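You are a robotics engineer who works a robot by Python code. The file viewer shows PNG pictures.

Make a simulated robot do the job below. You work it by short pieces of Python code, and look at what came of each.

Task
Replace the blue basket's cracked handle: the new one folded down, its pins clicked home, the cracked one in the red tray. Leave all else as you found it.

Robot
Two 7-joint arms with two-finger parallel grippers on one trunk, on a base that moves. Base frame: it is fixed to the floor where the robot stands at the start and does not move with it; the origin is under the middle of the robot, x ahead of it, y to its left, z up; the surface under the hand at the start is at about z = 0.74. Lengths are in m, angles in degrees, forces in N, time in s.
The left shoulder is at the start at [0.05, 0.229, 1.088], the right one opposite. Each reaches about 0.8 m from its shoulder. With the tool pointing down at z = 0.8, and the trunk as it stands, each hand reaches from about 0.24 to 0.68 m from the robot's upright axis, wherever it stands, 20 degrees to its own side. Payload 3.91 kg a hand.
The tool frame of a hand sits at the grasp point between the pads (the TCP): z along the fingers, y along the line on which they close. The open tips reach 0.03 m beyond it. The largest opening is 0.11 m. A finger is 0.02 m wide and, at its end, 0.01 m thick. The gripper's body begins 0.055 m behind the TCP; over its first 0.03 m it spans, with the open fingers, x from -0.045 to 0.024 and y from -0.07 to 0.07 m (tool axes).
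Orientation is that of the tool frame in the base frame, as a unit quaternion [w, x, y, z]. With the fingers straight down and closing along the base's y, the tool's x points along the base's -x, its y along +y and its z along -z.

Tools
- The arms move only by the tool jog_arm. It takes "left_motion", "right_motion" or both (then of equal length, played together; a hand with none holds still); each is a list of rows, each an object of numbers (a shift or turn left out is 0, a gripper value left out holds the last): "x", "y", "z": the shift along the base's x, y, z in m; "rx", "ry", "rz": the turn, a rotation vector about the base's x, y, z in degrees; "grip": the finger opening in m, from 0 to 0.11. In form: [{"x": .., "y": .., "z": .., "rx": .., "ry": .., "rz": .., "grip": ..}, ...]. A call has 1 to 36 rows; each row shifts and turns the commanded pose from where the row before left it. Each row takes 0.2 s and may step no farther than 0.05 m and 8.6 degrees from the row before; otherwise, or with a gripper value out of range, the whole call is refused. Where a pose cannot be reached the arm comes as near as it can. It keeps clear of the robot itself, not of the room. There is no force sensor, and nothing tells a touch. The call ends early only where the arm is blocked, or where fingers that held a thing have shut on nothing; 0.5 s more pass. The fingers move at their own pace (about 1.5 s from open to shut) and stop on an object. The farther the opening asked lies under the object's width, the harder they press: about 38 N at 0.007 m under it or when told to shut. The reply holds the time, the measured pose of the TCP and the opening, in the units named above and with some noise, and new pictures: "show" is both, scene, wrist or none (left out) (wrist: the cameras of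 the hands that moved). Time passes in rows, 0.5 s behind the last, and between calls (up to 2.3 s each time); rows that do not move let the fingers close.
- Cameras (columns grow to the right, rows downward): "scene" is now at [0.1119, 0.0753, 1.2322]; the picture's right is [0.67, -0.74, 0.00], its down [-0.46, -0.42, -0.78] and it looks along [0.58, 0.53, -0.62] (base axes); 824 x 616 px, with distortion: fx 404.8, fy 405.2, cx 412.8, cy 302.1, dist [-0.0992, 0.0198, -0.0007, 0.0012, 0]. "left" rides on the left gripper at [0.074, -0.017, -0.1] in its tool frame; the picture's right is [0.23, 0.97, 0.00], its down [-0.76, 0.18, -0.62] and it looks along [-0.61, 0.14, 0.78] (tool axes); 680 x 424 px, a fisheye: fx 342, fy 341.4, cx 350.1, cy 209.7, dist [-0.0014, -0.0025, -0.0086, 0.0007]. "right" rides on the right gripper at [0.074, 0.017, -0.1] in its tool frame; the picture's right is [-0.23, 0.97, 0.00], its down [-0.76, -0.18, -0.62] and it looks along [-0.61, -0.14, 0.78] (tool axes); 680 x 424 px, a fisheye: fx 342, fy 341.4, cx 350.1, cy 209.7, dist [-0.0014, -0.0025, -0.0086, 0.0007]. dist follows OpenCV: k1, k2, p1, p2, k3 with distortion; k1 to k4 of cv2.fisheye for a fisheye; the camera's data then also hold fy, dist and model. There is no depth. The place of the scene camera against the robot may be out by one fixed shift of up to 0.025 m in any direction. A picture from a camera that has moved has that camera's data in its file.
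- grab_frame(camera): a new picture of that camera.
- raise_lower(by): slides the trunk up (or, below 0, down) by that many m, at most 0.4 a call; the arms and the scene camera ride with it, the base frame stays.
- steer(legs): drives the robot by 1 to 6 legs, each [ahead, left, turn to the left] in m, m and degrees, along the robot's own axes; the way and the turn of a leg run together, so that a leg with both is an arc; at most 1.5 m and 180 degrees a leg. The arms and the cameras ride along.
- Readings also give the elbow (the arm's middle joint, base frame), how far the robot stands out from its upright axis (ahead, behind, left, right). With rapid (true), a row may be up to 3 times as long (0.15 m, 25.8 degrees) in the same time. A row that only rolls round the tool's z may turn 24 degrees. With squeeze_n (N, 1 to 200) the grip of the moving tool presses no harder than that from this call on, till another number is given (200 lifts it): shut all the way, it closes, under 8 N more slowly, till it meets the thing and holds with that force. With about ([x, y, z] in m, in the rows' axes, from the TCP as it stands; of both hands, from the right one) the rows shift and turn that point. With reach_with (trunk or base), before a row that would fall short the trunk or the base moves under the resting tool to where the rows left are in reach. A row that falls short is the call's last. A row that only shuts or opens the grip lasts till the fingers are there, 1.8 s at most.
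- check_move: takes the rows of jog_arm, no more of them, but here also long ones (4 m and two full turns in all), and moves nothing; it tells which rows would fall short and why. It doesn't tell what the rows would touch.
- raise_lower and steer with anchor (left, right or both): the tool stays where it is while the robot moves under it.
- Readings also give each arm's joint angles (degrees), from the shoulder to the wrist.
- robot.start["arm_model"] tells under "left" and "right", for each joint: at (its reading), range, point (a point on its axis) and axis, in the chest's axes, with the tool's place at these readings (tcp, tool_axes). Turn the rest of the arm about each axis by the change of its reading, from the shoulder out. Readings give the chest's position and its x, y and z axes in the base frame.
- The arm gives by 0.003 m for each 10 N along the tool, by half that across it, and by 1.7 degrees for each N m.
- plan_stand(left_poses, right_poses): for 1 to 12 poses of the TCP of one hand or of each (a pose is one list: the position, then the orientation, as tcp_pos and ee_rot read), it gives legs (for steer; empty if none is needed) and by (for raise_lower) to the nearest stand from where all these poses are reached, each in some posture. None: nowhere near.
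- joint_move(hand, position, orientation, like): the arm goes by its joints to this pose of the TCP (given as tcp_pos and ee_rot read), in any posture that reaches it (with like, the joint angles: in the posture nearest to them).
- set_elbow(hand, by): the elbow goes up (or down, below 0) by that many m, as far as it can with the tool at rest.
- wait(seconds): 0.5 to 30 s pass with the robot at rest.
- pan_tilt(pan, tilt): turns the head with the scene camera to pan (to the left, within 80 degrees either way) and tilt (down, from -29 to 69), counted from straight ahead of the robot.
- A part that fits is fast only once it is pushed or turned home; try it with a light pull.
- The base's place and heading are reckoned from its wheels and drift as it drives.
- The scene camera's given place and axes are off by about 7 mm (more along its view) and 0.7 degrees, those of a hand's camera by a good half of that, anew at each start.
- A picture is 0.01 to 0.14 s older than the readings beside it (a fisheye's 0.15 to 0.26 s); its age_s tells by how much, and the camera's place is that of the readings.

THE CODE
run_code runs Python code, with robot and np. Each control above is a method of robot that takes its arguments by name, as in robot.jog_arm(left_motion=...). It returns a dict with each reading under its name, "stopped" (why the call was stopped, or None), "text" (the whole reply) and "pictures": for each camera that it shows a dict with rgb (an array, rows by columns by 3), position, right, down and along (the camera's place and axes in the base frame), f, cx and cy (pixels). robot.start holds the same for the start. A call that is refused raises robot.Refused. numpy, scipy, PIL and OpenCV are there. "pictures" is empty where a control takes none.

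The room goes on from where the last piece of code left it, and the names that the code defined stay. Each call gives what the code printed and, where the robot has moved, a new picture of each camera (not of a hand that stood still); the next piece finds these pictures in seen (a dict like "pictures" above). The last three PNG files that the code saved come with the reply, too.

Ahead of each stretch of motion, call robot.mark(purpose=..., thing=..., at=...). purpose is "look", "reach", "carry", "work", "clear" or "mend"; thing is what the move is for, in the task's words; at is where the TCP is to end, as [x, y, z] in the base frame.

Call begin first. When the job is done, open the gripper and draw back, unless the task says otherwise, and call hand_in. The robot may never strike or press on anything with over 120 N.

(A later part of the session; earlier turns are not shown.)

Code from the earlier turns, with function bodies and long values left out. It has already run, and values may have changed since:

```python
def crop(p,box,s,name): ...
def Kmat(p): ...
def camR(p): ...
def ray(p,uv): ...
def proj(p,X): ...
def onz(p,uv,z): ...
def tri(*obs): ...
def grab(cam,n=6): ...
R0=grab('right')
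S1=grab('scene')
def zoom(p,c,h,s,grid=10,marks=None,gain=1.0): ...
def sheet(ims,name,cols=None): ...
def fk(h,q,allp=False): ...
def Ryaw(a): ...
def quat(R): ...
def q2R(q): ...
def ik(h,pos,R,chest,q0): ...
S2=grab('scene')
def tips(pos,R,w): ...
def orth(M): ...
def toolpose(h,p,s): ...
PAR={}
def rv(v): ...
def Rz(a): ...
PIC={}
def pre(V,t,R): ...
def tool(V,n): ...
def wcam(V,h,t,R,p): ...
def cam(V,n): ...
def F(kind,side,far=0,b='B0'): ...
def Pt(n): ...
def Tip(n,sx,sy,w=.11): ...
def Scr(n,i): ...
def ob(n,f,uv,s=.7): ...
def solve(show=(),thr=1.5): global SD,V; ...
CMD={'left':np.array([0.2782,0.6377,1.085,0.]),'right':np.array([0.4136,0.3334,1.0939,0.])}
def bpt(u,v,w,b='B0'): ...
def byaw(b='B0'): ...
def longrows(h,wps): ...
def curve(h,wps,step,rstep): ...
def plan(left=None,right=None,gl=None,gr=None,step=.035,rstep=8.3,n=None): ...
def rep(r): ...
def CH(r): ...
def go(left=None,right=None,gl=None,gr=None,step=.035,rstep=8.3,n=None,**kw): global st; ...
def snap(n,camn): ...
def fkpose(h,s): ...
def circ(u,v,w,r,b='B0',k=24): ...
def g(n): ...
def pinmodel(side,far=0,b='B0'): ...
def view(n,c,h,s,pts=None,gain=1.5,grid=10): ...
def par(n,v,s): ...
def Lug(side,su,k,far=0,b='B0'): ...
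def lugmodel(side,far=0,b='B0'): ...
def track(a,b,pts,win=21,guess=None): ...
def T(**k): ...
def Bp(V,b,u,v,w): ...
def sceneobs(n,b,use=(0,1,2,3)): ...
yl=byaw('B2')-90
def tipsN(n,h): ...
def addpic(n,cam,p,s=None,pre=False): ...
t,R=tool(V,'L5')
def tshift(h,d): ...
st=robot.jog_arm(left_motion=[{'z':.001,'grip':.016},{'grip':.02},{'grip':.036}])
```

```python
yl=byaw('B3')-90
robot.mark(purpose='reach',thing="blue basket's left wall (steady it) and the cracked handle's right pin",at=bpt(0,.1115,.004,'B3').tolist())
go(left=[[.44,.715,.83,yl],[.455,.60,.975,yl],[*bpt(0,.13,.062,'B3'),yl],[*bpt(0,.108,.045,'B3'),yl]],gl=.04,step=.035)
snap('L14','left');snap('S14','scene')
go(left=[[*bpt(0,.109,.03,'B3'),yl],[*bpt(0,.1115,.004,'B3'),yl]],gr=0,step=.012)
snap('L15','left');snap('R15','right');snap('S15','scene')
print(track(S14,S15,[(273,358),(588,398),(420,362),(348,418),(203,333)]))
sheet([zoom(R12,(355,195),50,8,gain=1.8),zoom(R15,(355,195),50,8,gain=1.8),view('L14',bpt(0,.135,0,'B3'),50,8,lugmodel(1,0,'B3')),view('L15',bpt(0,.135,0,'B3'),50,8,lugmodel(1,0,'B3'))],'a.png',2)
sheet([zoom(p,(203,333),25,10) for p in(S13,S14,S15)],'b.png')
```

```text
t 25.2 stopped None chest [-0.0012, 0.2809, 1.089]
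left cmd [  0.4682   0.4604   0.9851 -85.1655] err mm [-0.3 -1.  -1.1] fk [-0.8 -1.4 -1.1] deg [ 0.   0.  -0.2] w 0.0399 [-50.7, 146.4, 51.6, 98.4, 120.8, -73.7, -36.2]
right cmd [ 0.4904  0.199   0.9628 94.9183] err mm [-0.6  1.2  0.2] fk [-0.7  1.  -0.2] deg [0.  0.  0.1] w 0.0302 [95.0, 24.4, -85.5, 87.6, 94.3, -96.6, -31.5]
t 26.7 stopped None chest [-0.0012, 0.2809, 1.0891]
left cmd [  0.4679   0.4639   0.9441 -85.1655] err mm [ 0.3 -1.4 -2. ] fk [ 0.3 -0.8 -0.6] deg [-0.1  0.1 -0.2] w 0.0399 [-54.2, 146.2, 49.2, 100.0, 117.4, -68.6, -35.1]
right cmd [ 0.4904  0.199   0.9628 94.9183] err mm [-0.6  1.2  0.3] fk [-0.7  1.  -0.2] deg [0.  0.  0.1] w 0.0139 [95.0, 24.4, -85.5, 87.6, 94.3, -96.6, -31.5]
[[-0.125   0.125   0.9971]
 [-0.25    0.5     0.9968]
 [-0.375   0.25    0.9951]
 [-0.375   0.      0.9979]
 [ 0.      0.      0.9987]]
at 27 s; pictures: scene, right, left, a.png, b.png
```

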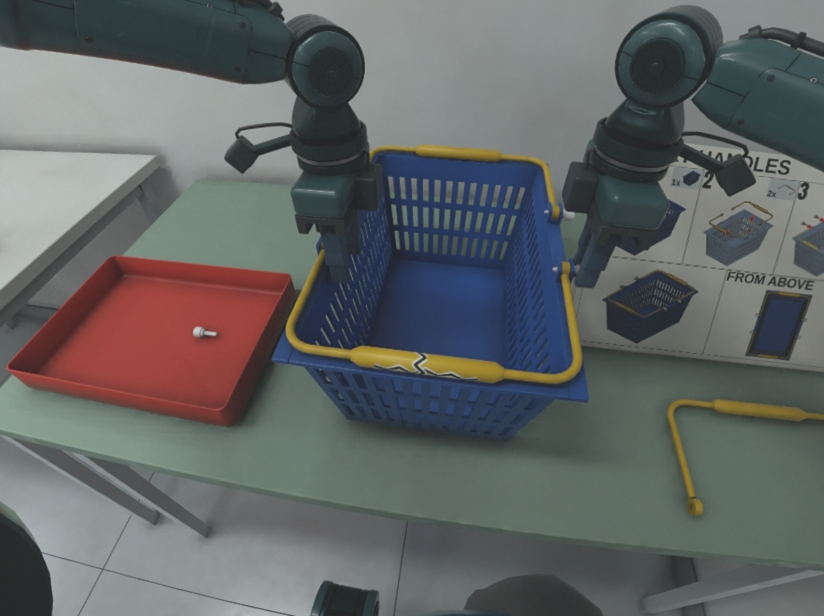

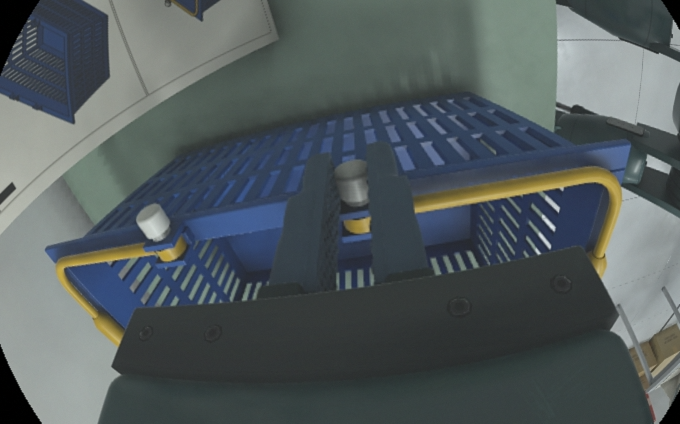

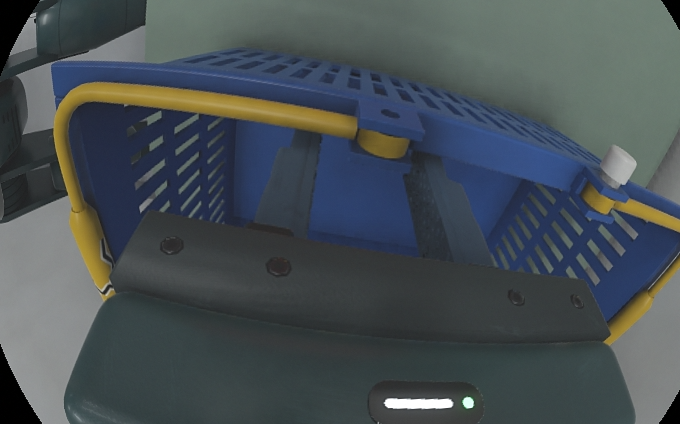

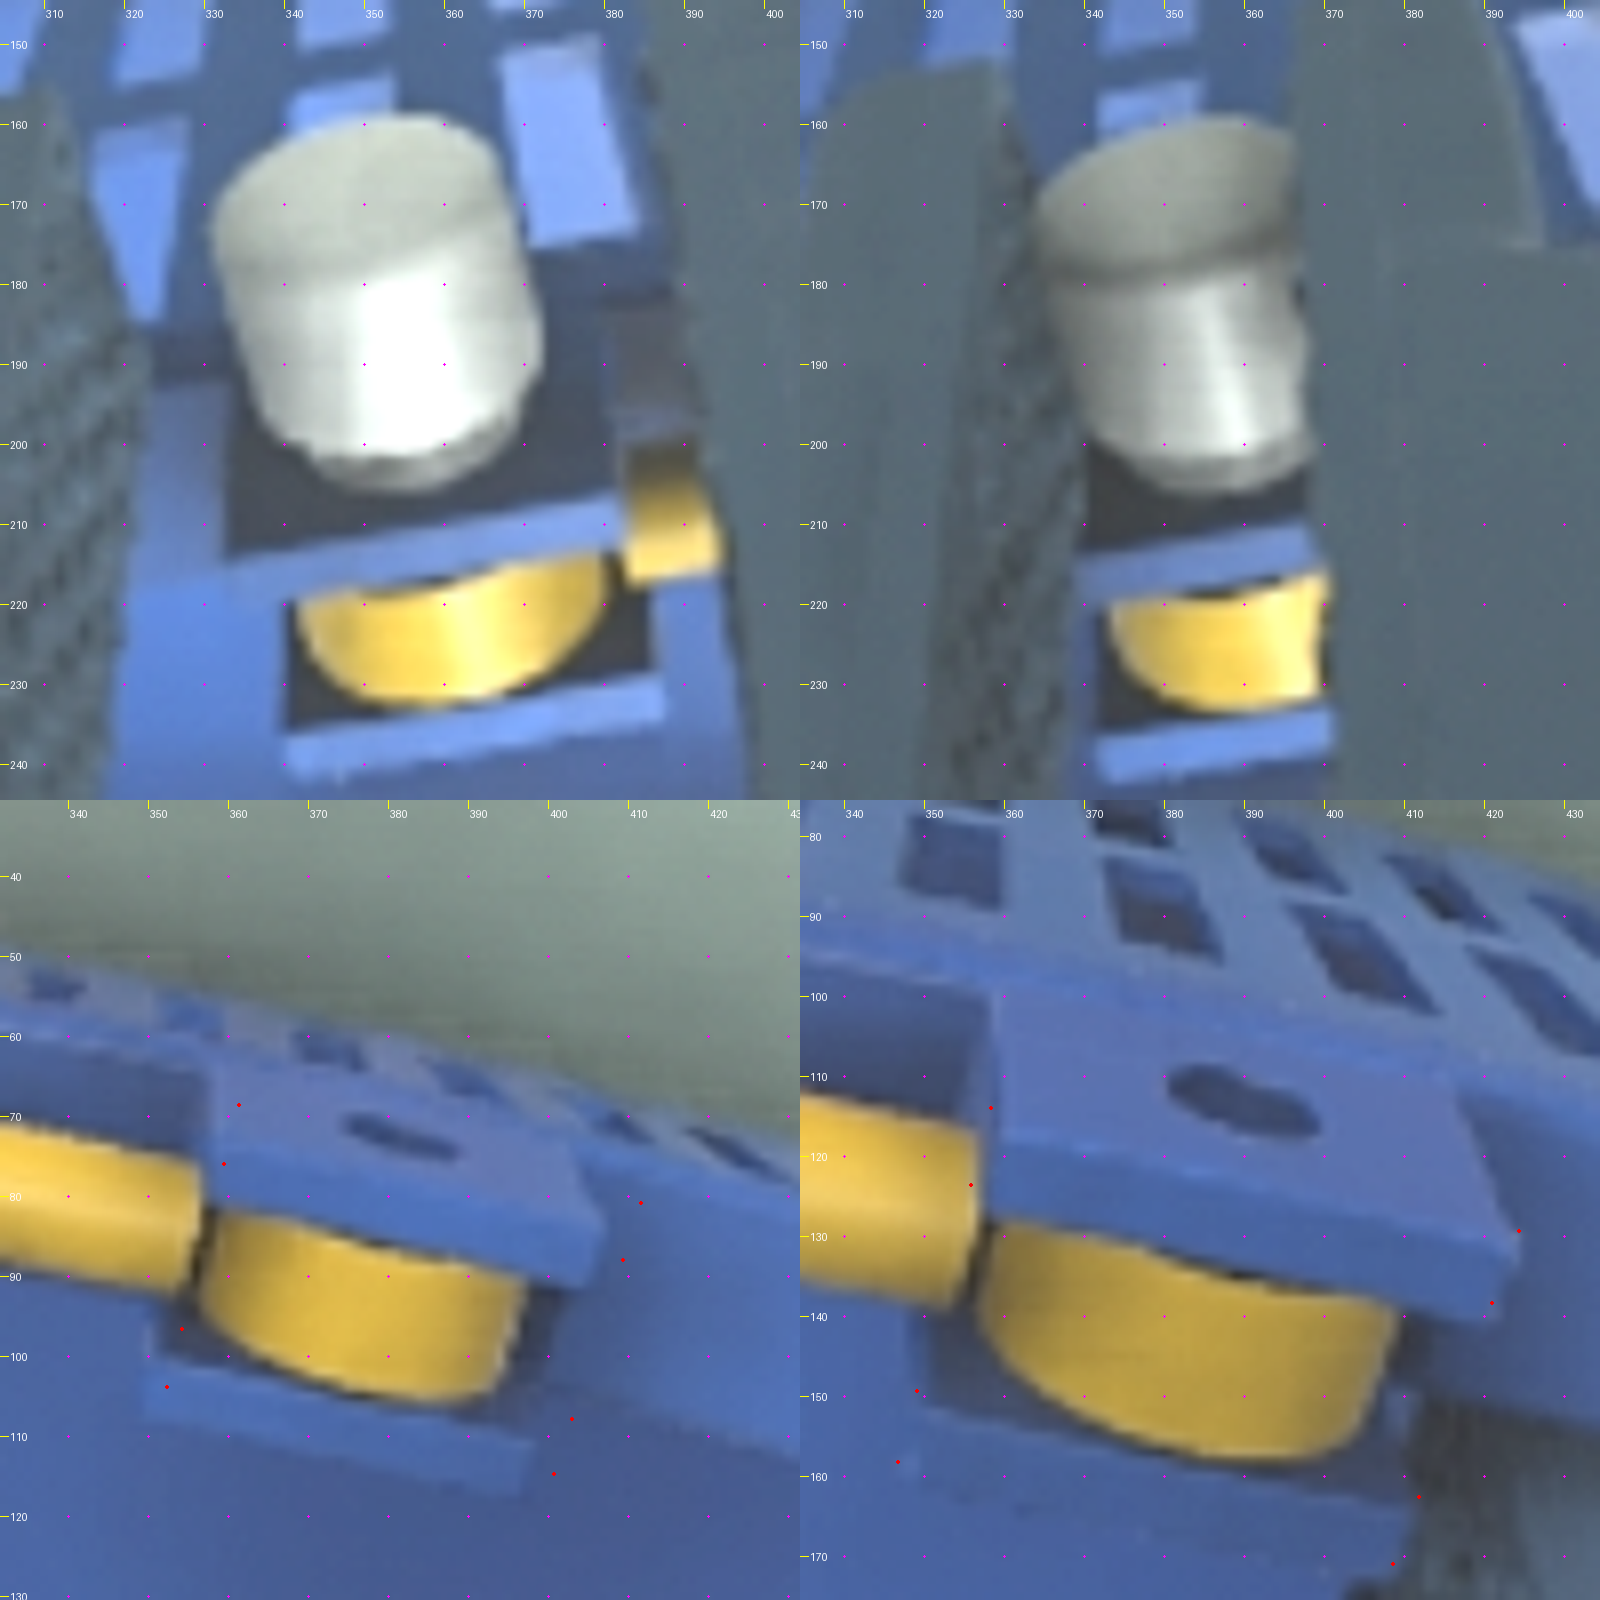

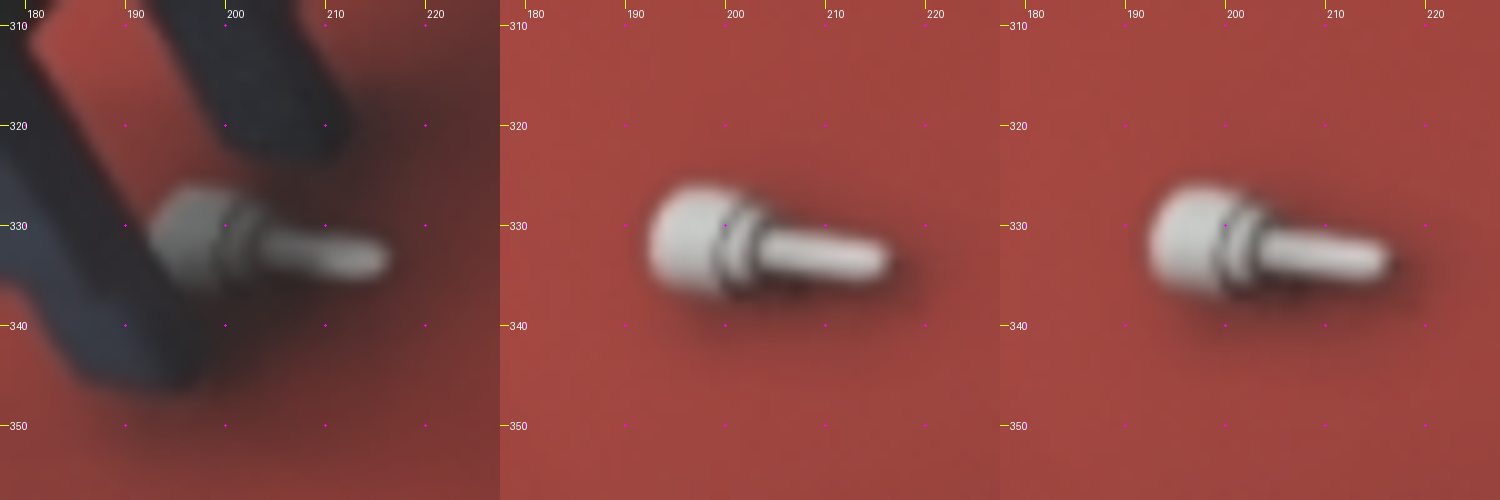

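```python
snap('L15','left');snap('R15','right');snap('S15','scene')
RPIN0=CMD['right'].copy()
robot.mark(purpose='work',thing="cracked handle's right pin (pull out)",at=tshift('right',[.037,0,0])[:3].tolist())
go(right=[tshift('right',[.037,0,0])],step=.003)
```

```text
t 29.8 stopped None chest [-0.0012, 0.2807, 1.089]
left cmd [  0.4679   0.4639   0.9441 -85.1655] err mm [ 0.3 -1.8 -2. ] fk [ 0.1 -1.3 -0.3] deg [-0.2 -0.  -0.2] w 0.0399 [-54.2, 146.1, 49.3, 100.1, 117.4, -68.5, -35.1]
right cmd [ 0.4935  0.1621  0.9628 94.9183] err mm [-0.6  0.5 -0.5] fk [-0.8  0.3 -0.4] deg [0.2 0.  0.1] w 0.0139 [94.5, 30.0, -84.9, 89.8, 93.9, -97.2, -34.9]
at 30 s; pictures: scene, right
```

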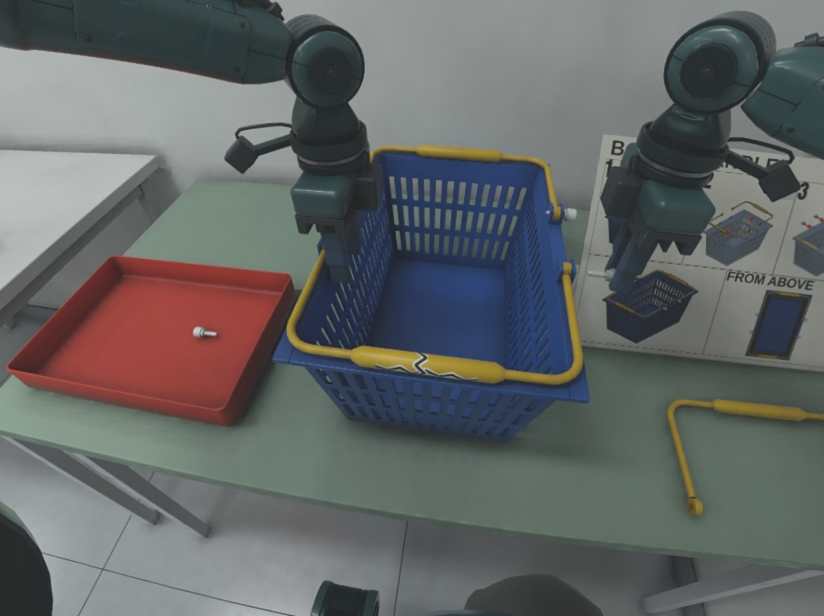

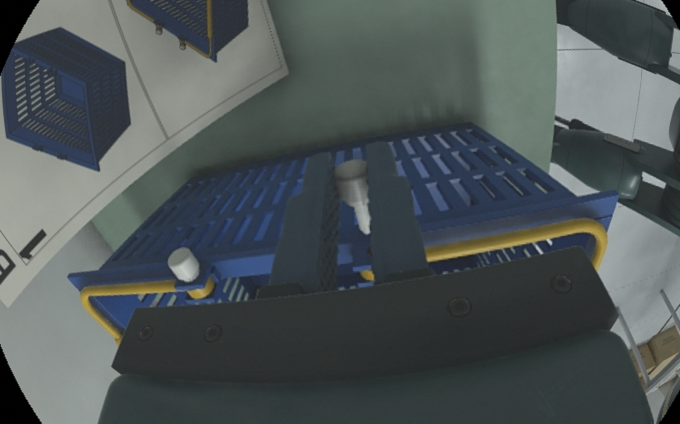

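```python
snap('L16','left');snap('R16','right');snap('S16','scene')
print(track(S15,S16,[(273,358),(588,398),(420,362),(348,418),(203,333)]))
sheet([zoom(R15,(355,205),50,8,gain=1.8),zoom(R16,(355,205),50,8,gain=1.8),zoom(L15,(385,130),50,8,gain=1.5),zoom(L16,(385,130),50,8,gain=1.5)],'a.png',2)
sheet([zoom(S16,(585,270),40,10,gain=1.5),zoom(S16,(760,410),(64,40),10,gain=1.5)],'b.png',1)
sheet([zoom(S1,(437,385),(100,30),8,gain=1.5),zoom(S2,(610,362),(100,30),8,gain=1.5),zoom(R0,(260,118),(100,30),8,gain=1.5)],'c.png',1)
```

```text
[[0.5    0.     0.9958]
 [0.875  1.     0.9971]
 [0.625  0.25   0.9955]
 [0.5    0.125  0.9976]
 [0.     0.     0.999 ]]
at 30 s; pictures: a.png, b.png, c.png
```

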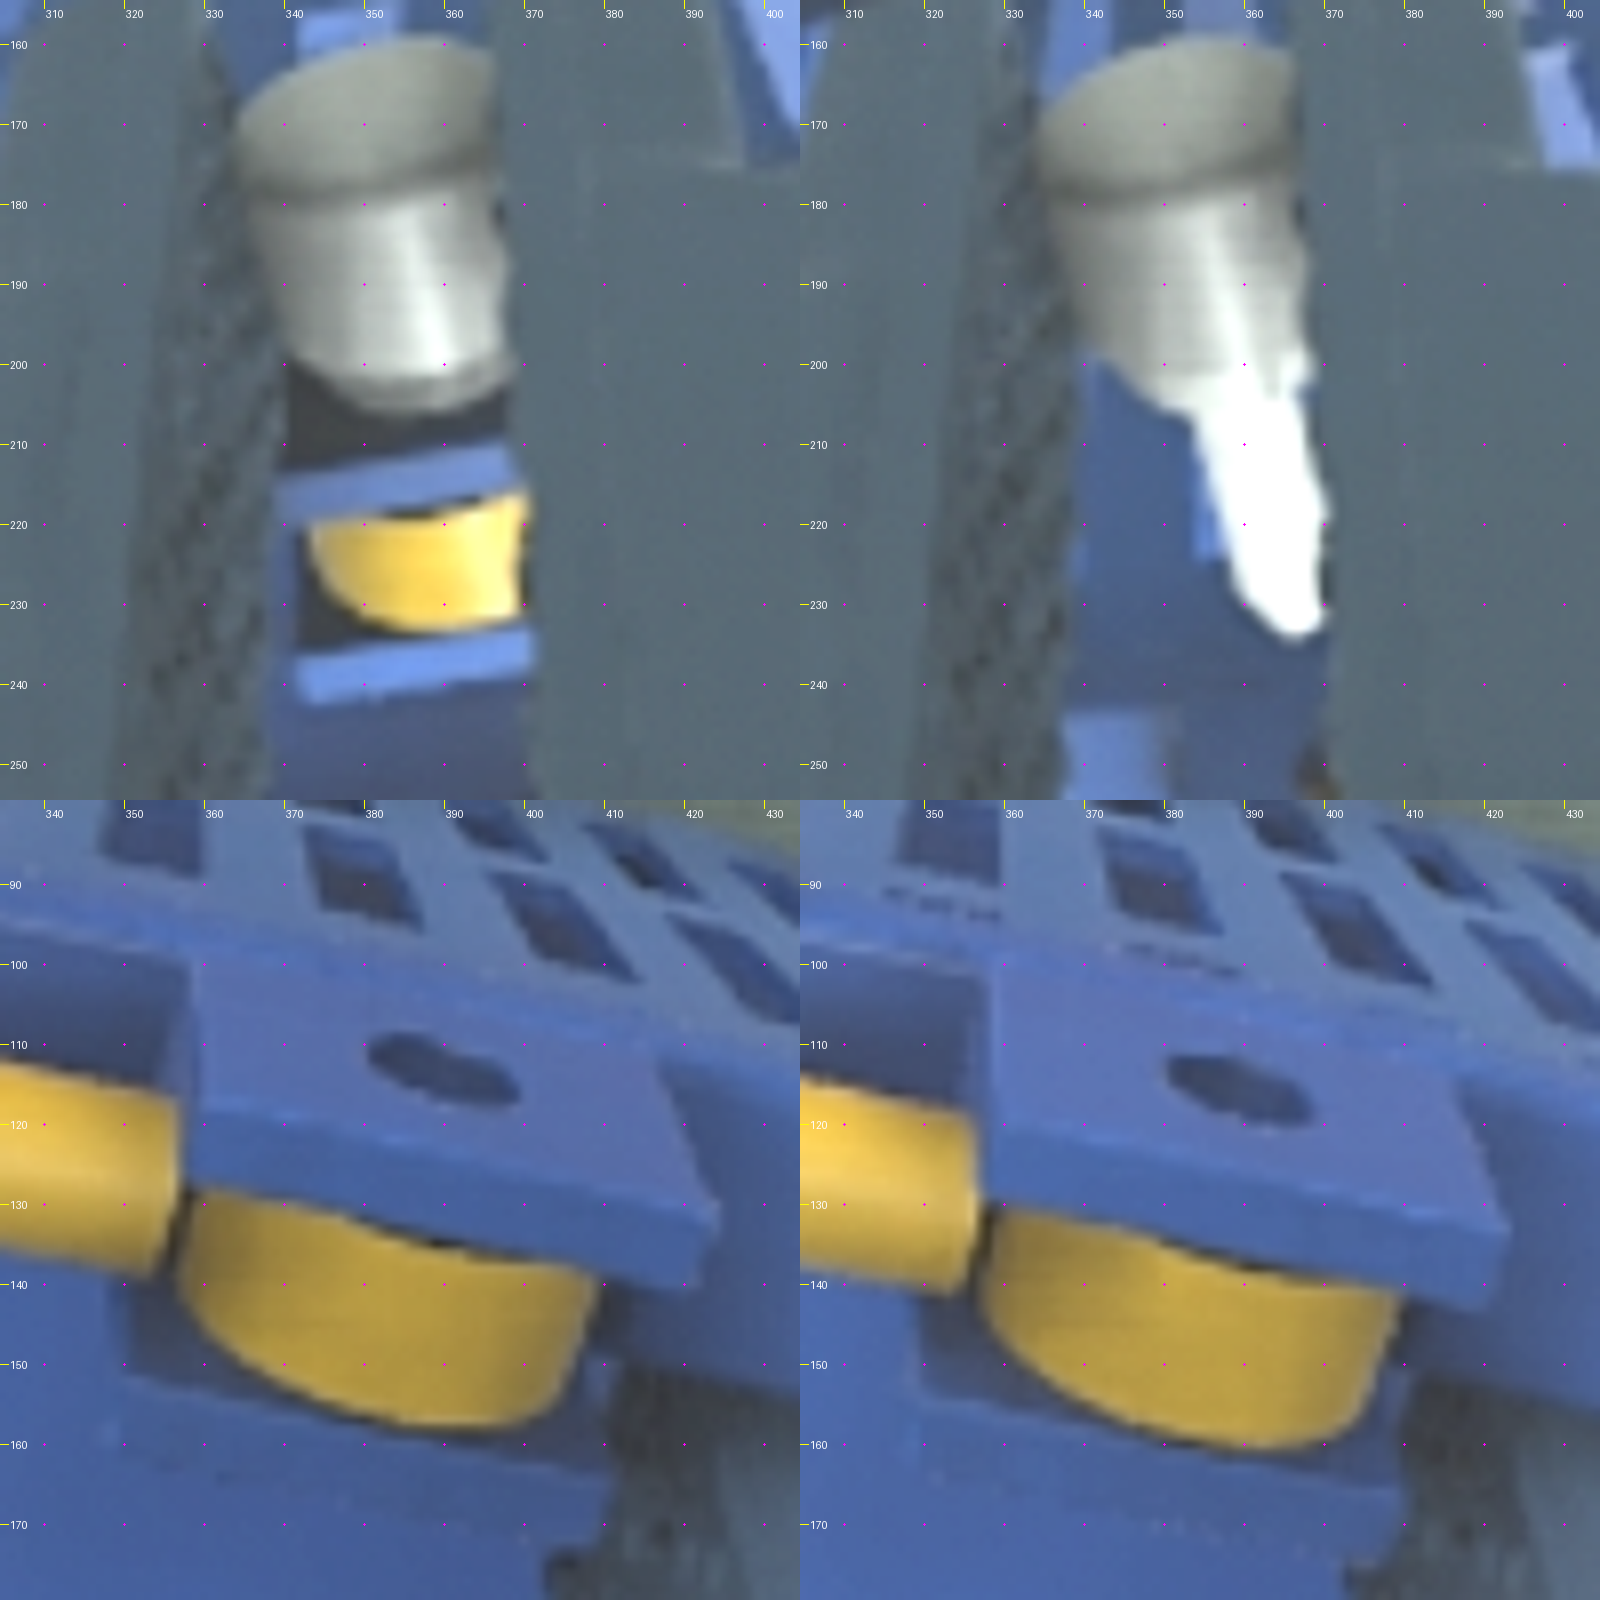

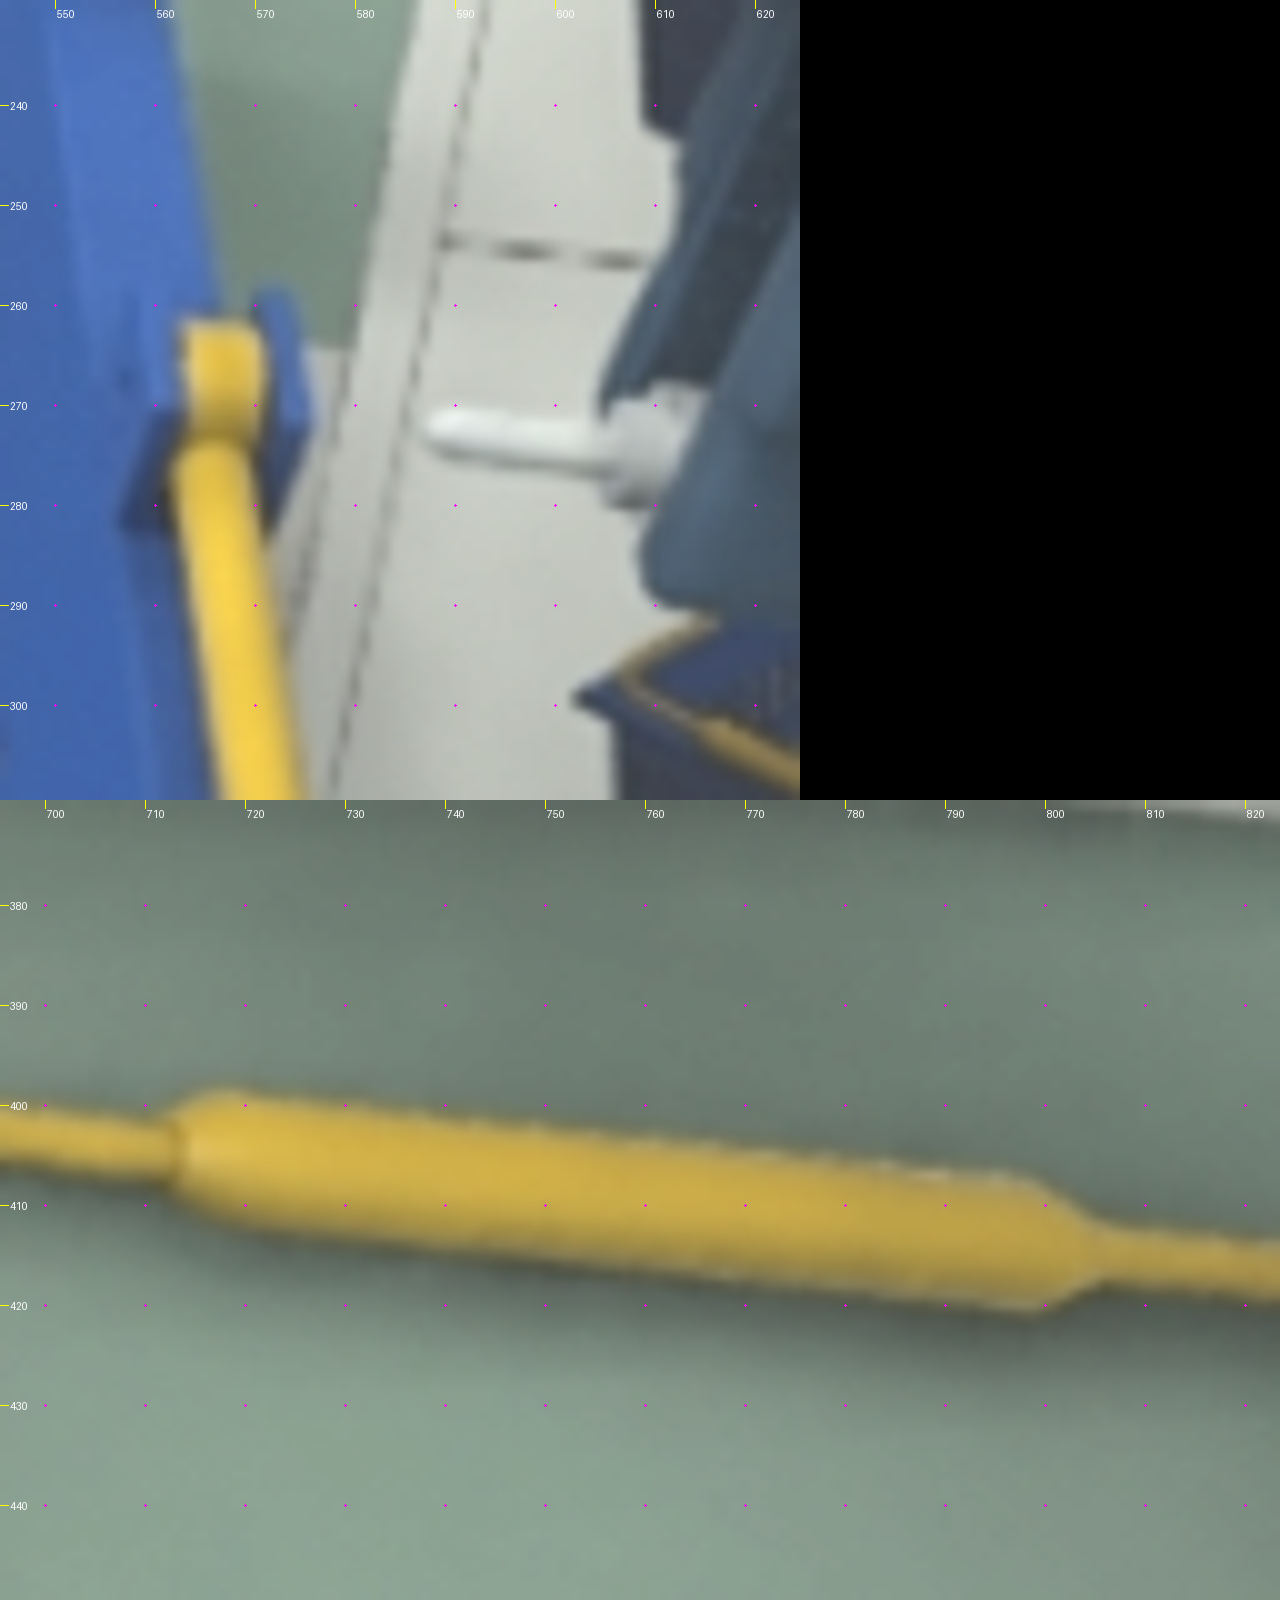

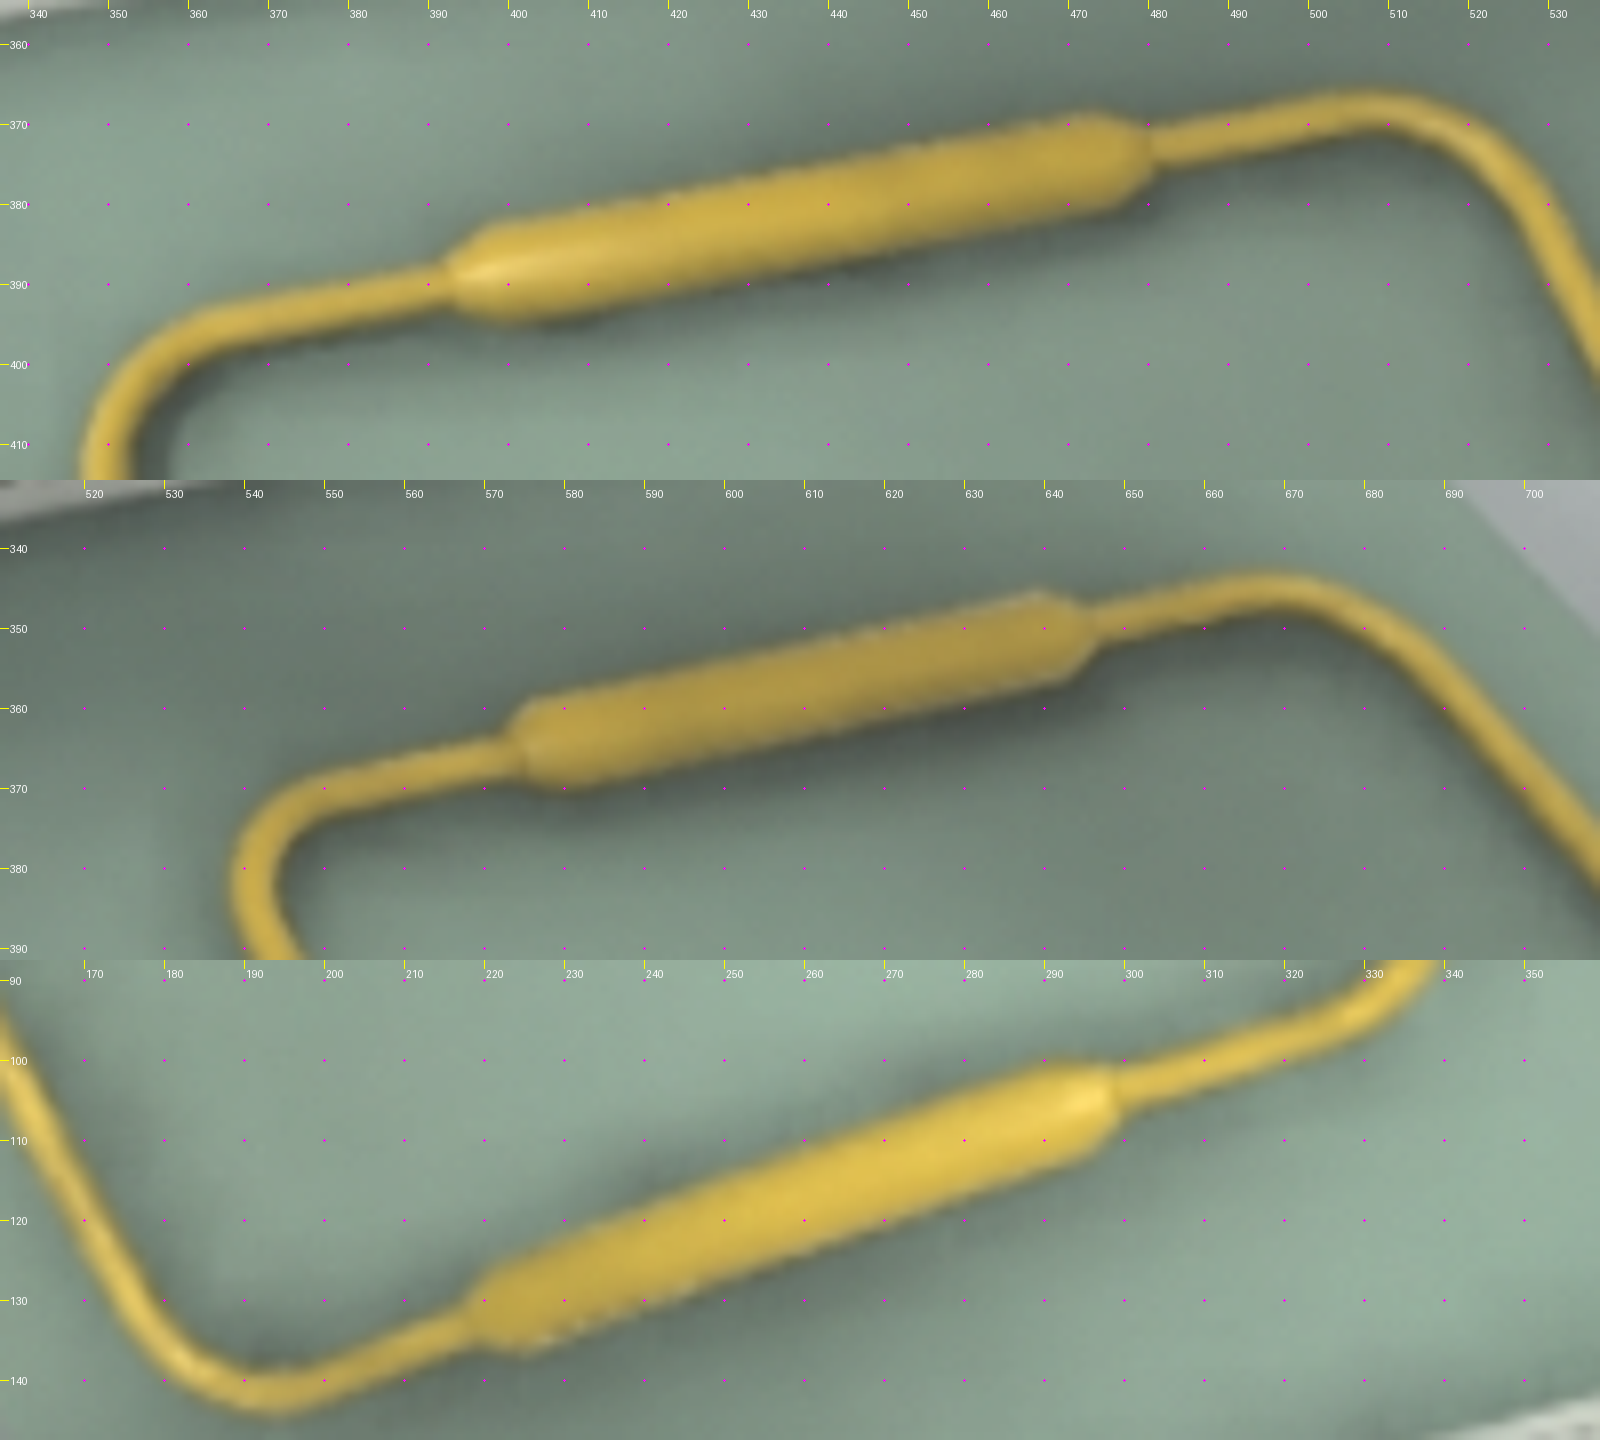

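```python
par('hd',[.142,.062,0,0],.02)
def Gr(side,b='B0'):
    if b=='NH': return lambda V:Bp(V,'NH',V['hd'][0],side*V['hd'][1],V['hd'][3])
    return lambda V:Bp(V,b,-V['hd'][0],side*V['hd'][1],V['hd'][2])
par('B4',V['B3'],1);par('B5',V['B3'],1)
sheet([view(n,Gr(s)(V),20,10,[Gr(s)(V)],1.2) for n,s in [('S3',1),('S3',-1),('S2',1),('S2',-1),('S0',1),('S0',-1),('L0',1),('L3',1),('R3',-1),('R4',-1),('L4',1),('S1',-1)]],'a.png',4)
sheet([view(n,F('rim',s,f,'B5')(V),16,12,[F('rim',s,f,'B5')(V)]) for n,s,f in(('L16',1,0),('R16',-1,0),('R16',-1,1),('L15',1,0),('R15',-1,0),('R15',-1,1),('L6',1,0),('L6',1,1))],'b.png',4)
sheet([view(n,bpt(g('D'),s*.143,0,'B5'),36,8,None) for n,s in(('L16',1),('R16',-1),('L15',1),('R15',-1),('L6',1))]+[zoom(R16,(355,262),36,8,gain=2.5)],'c.png',3)
```

```text
at 30 s; pictures: a.png, b.png, c.png
```

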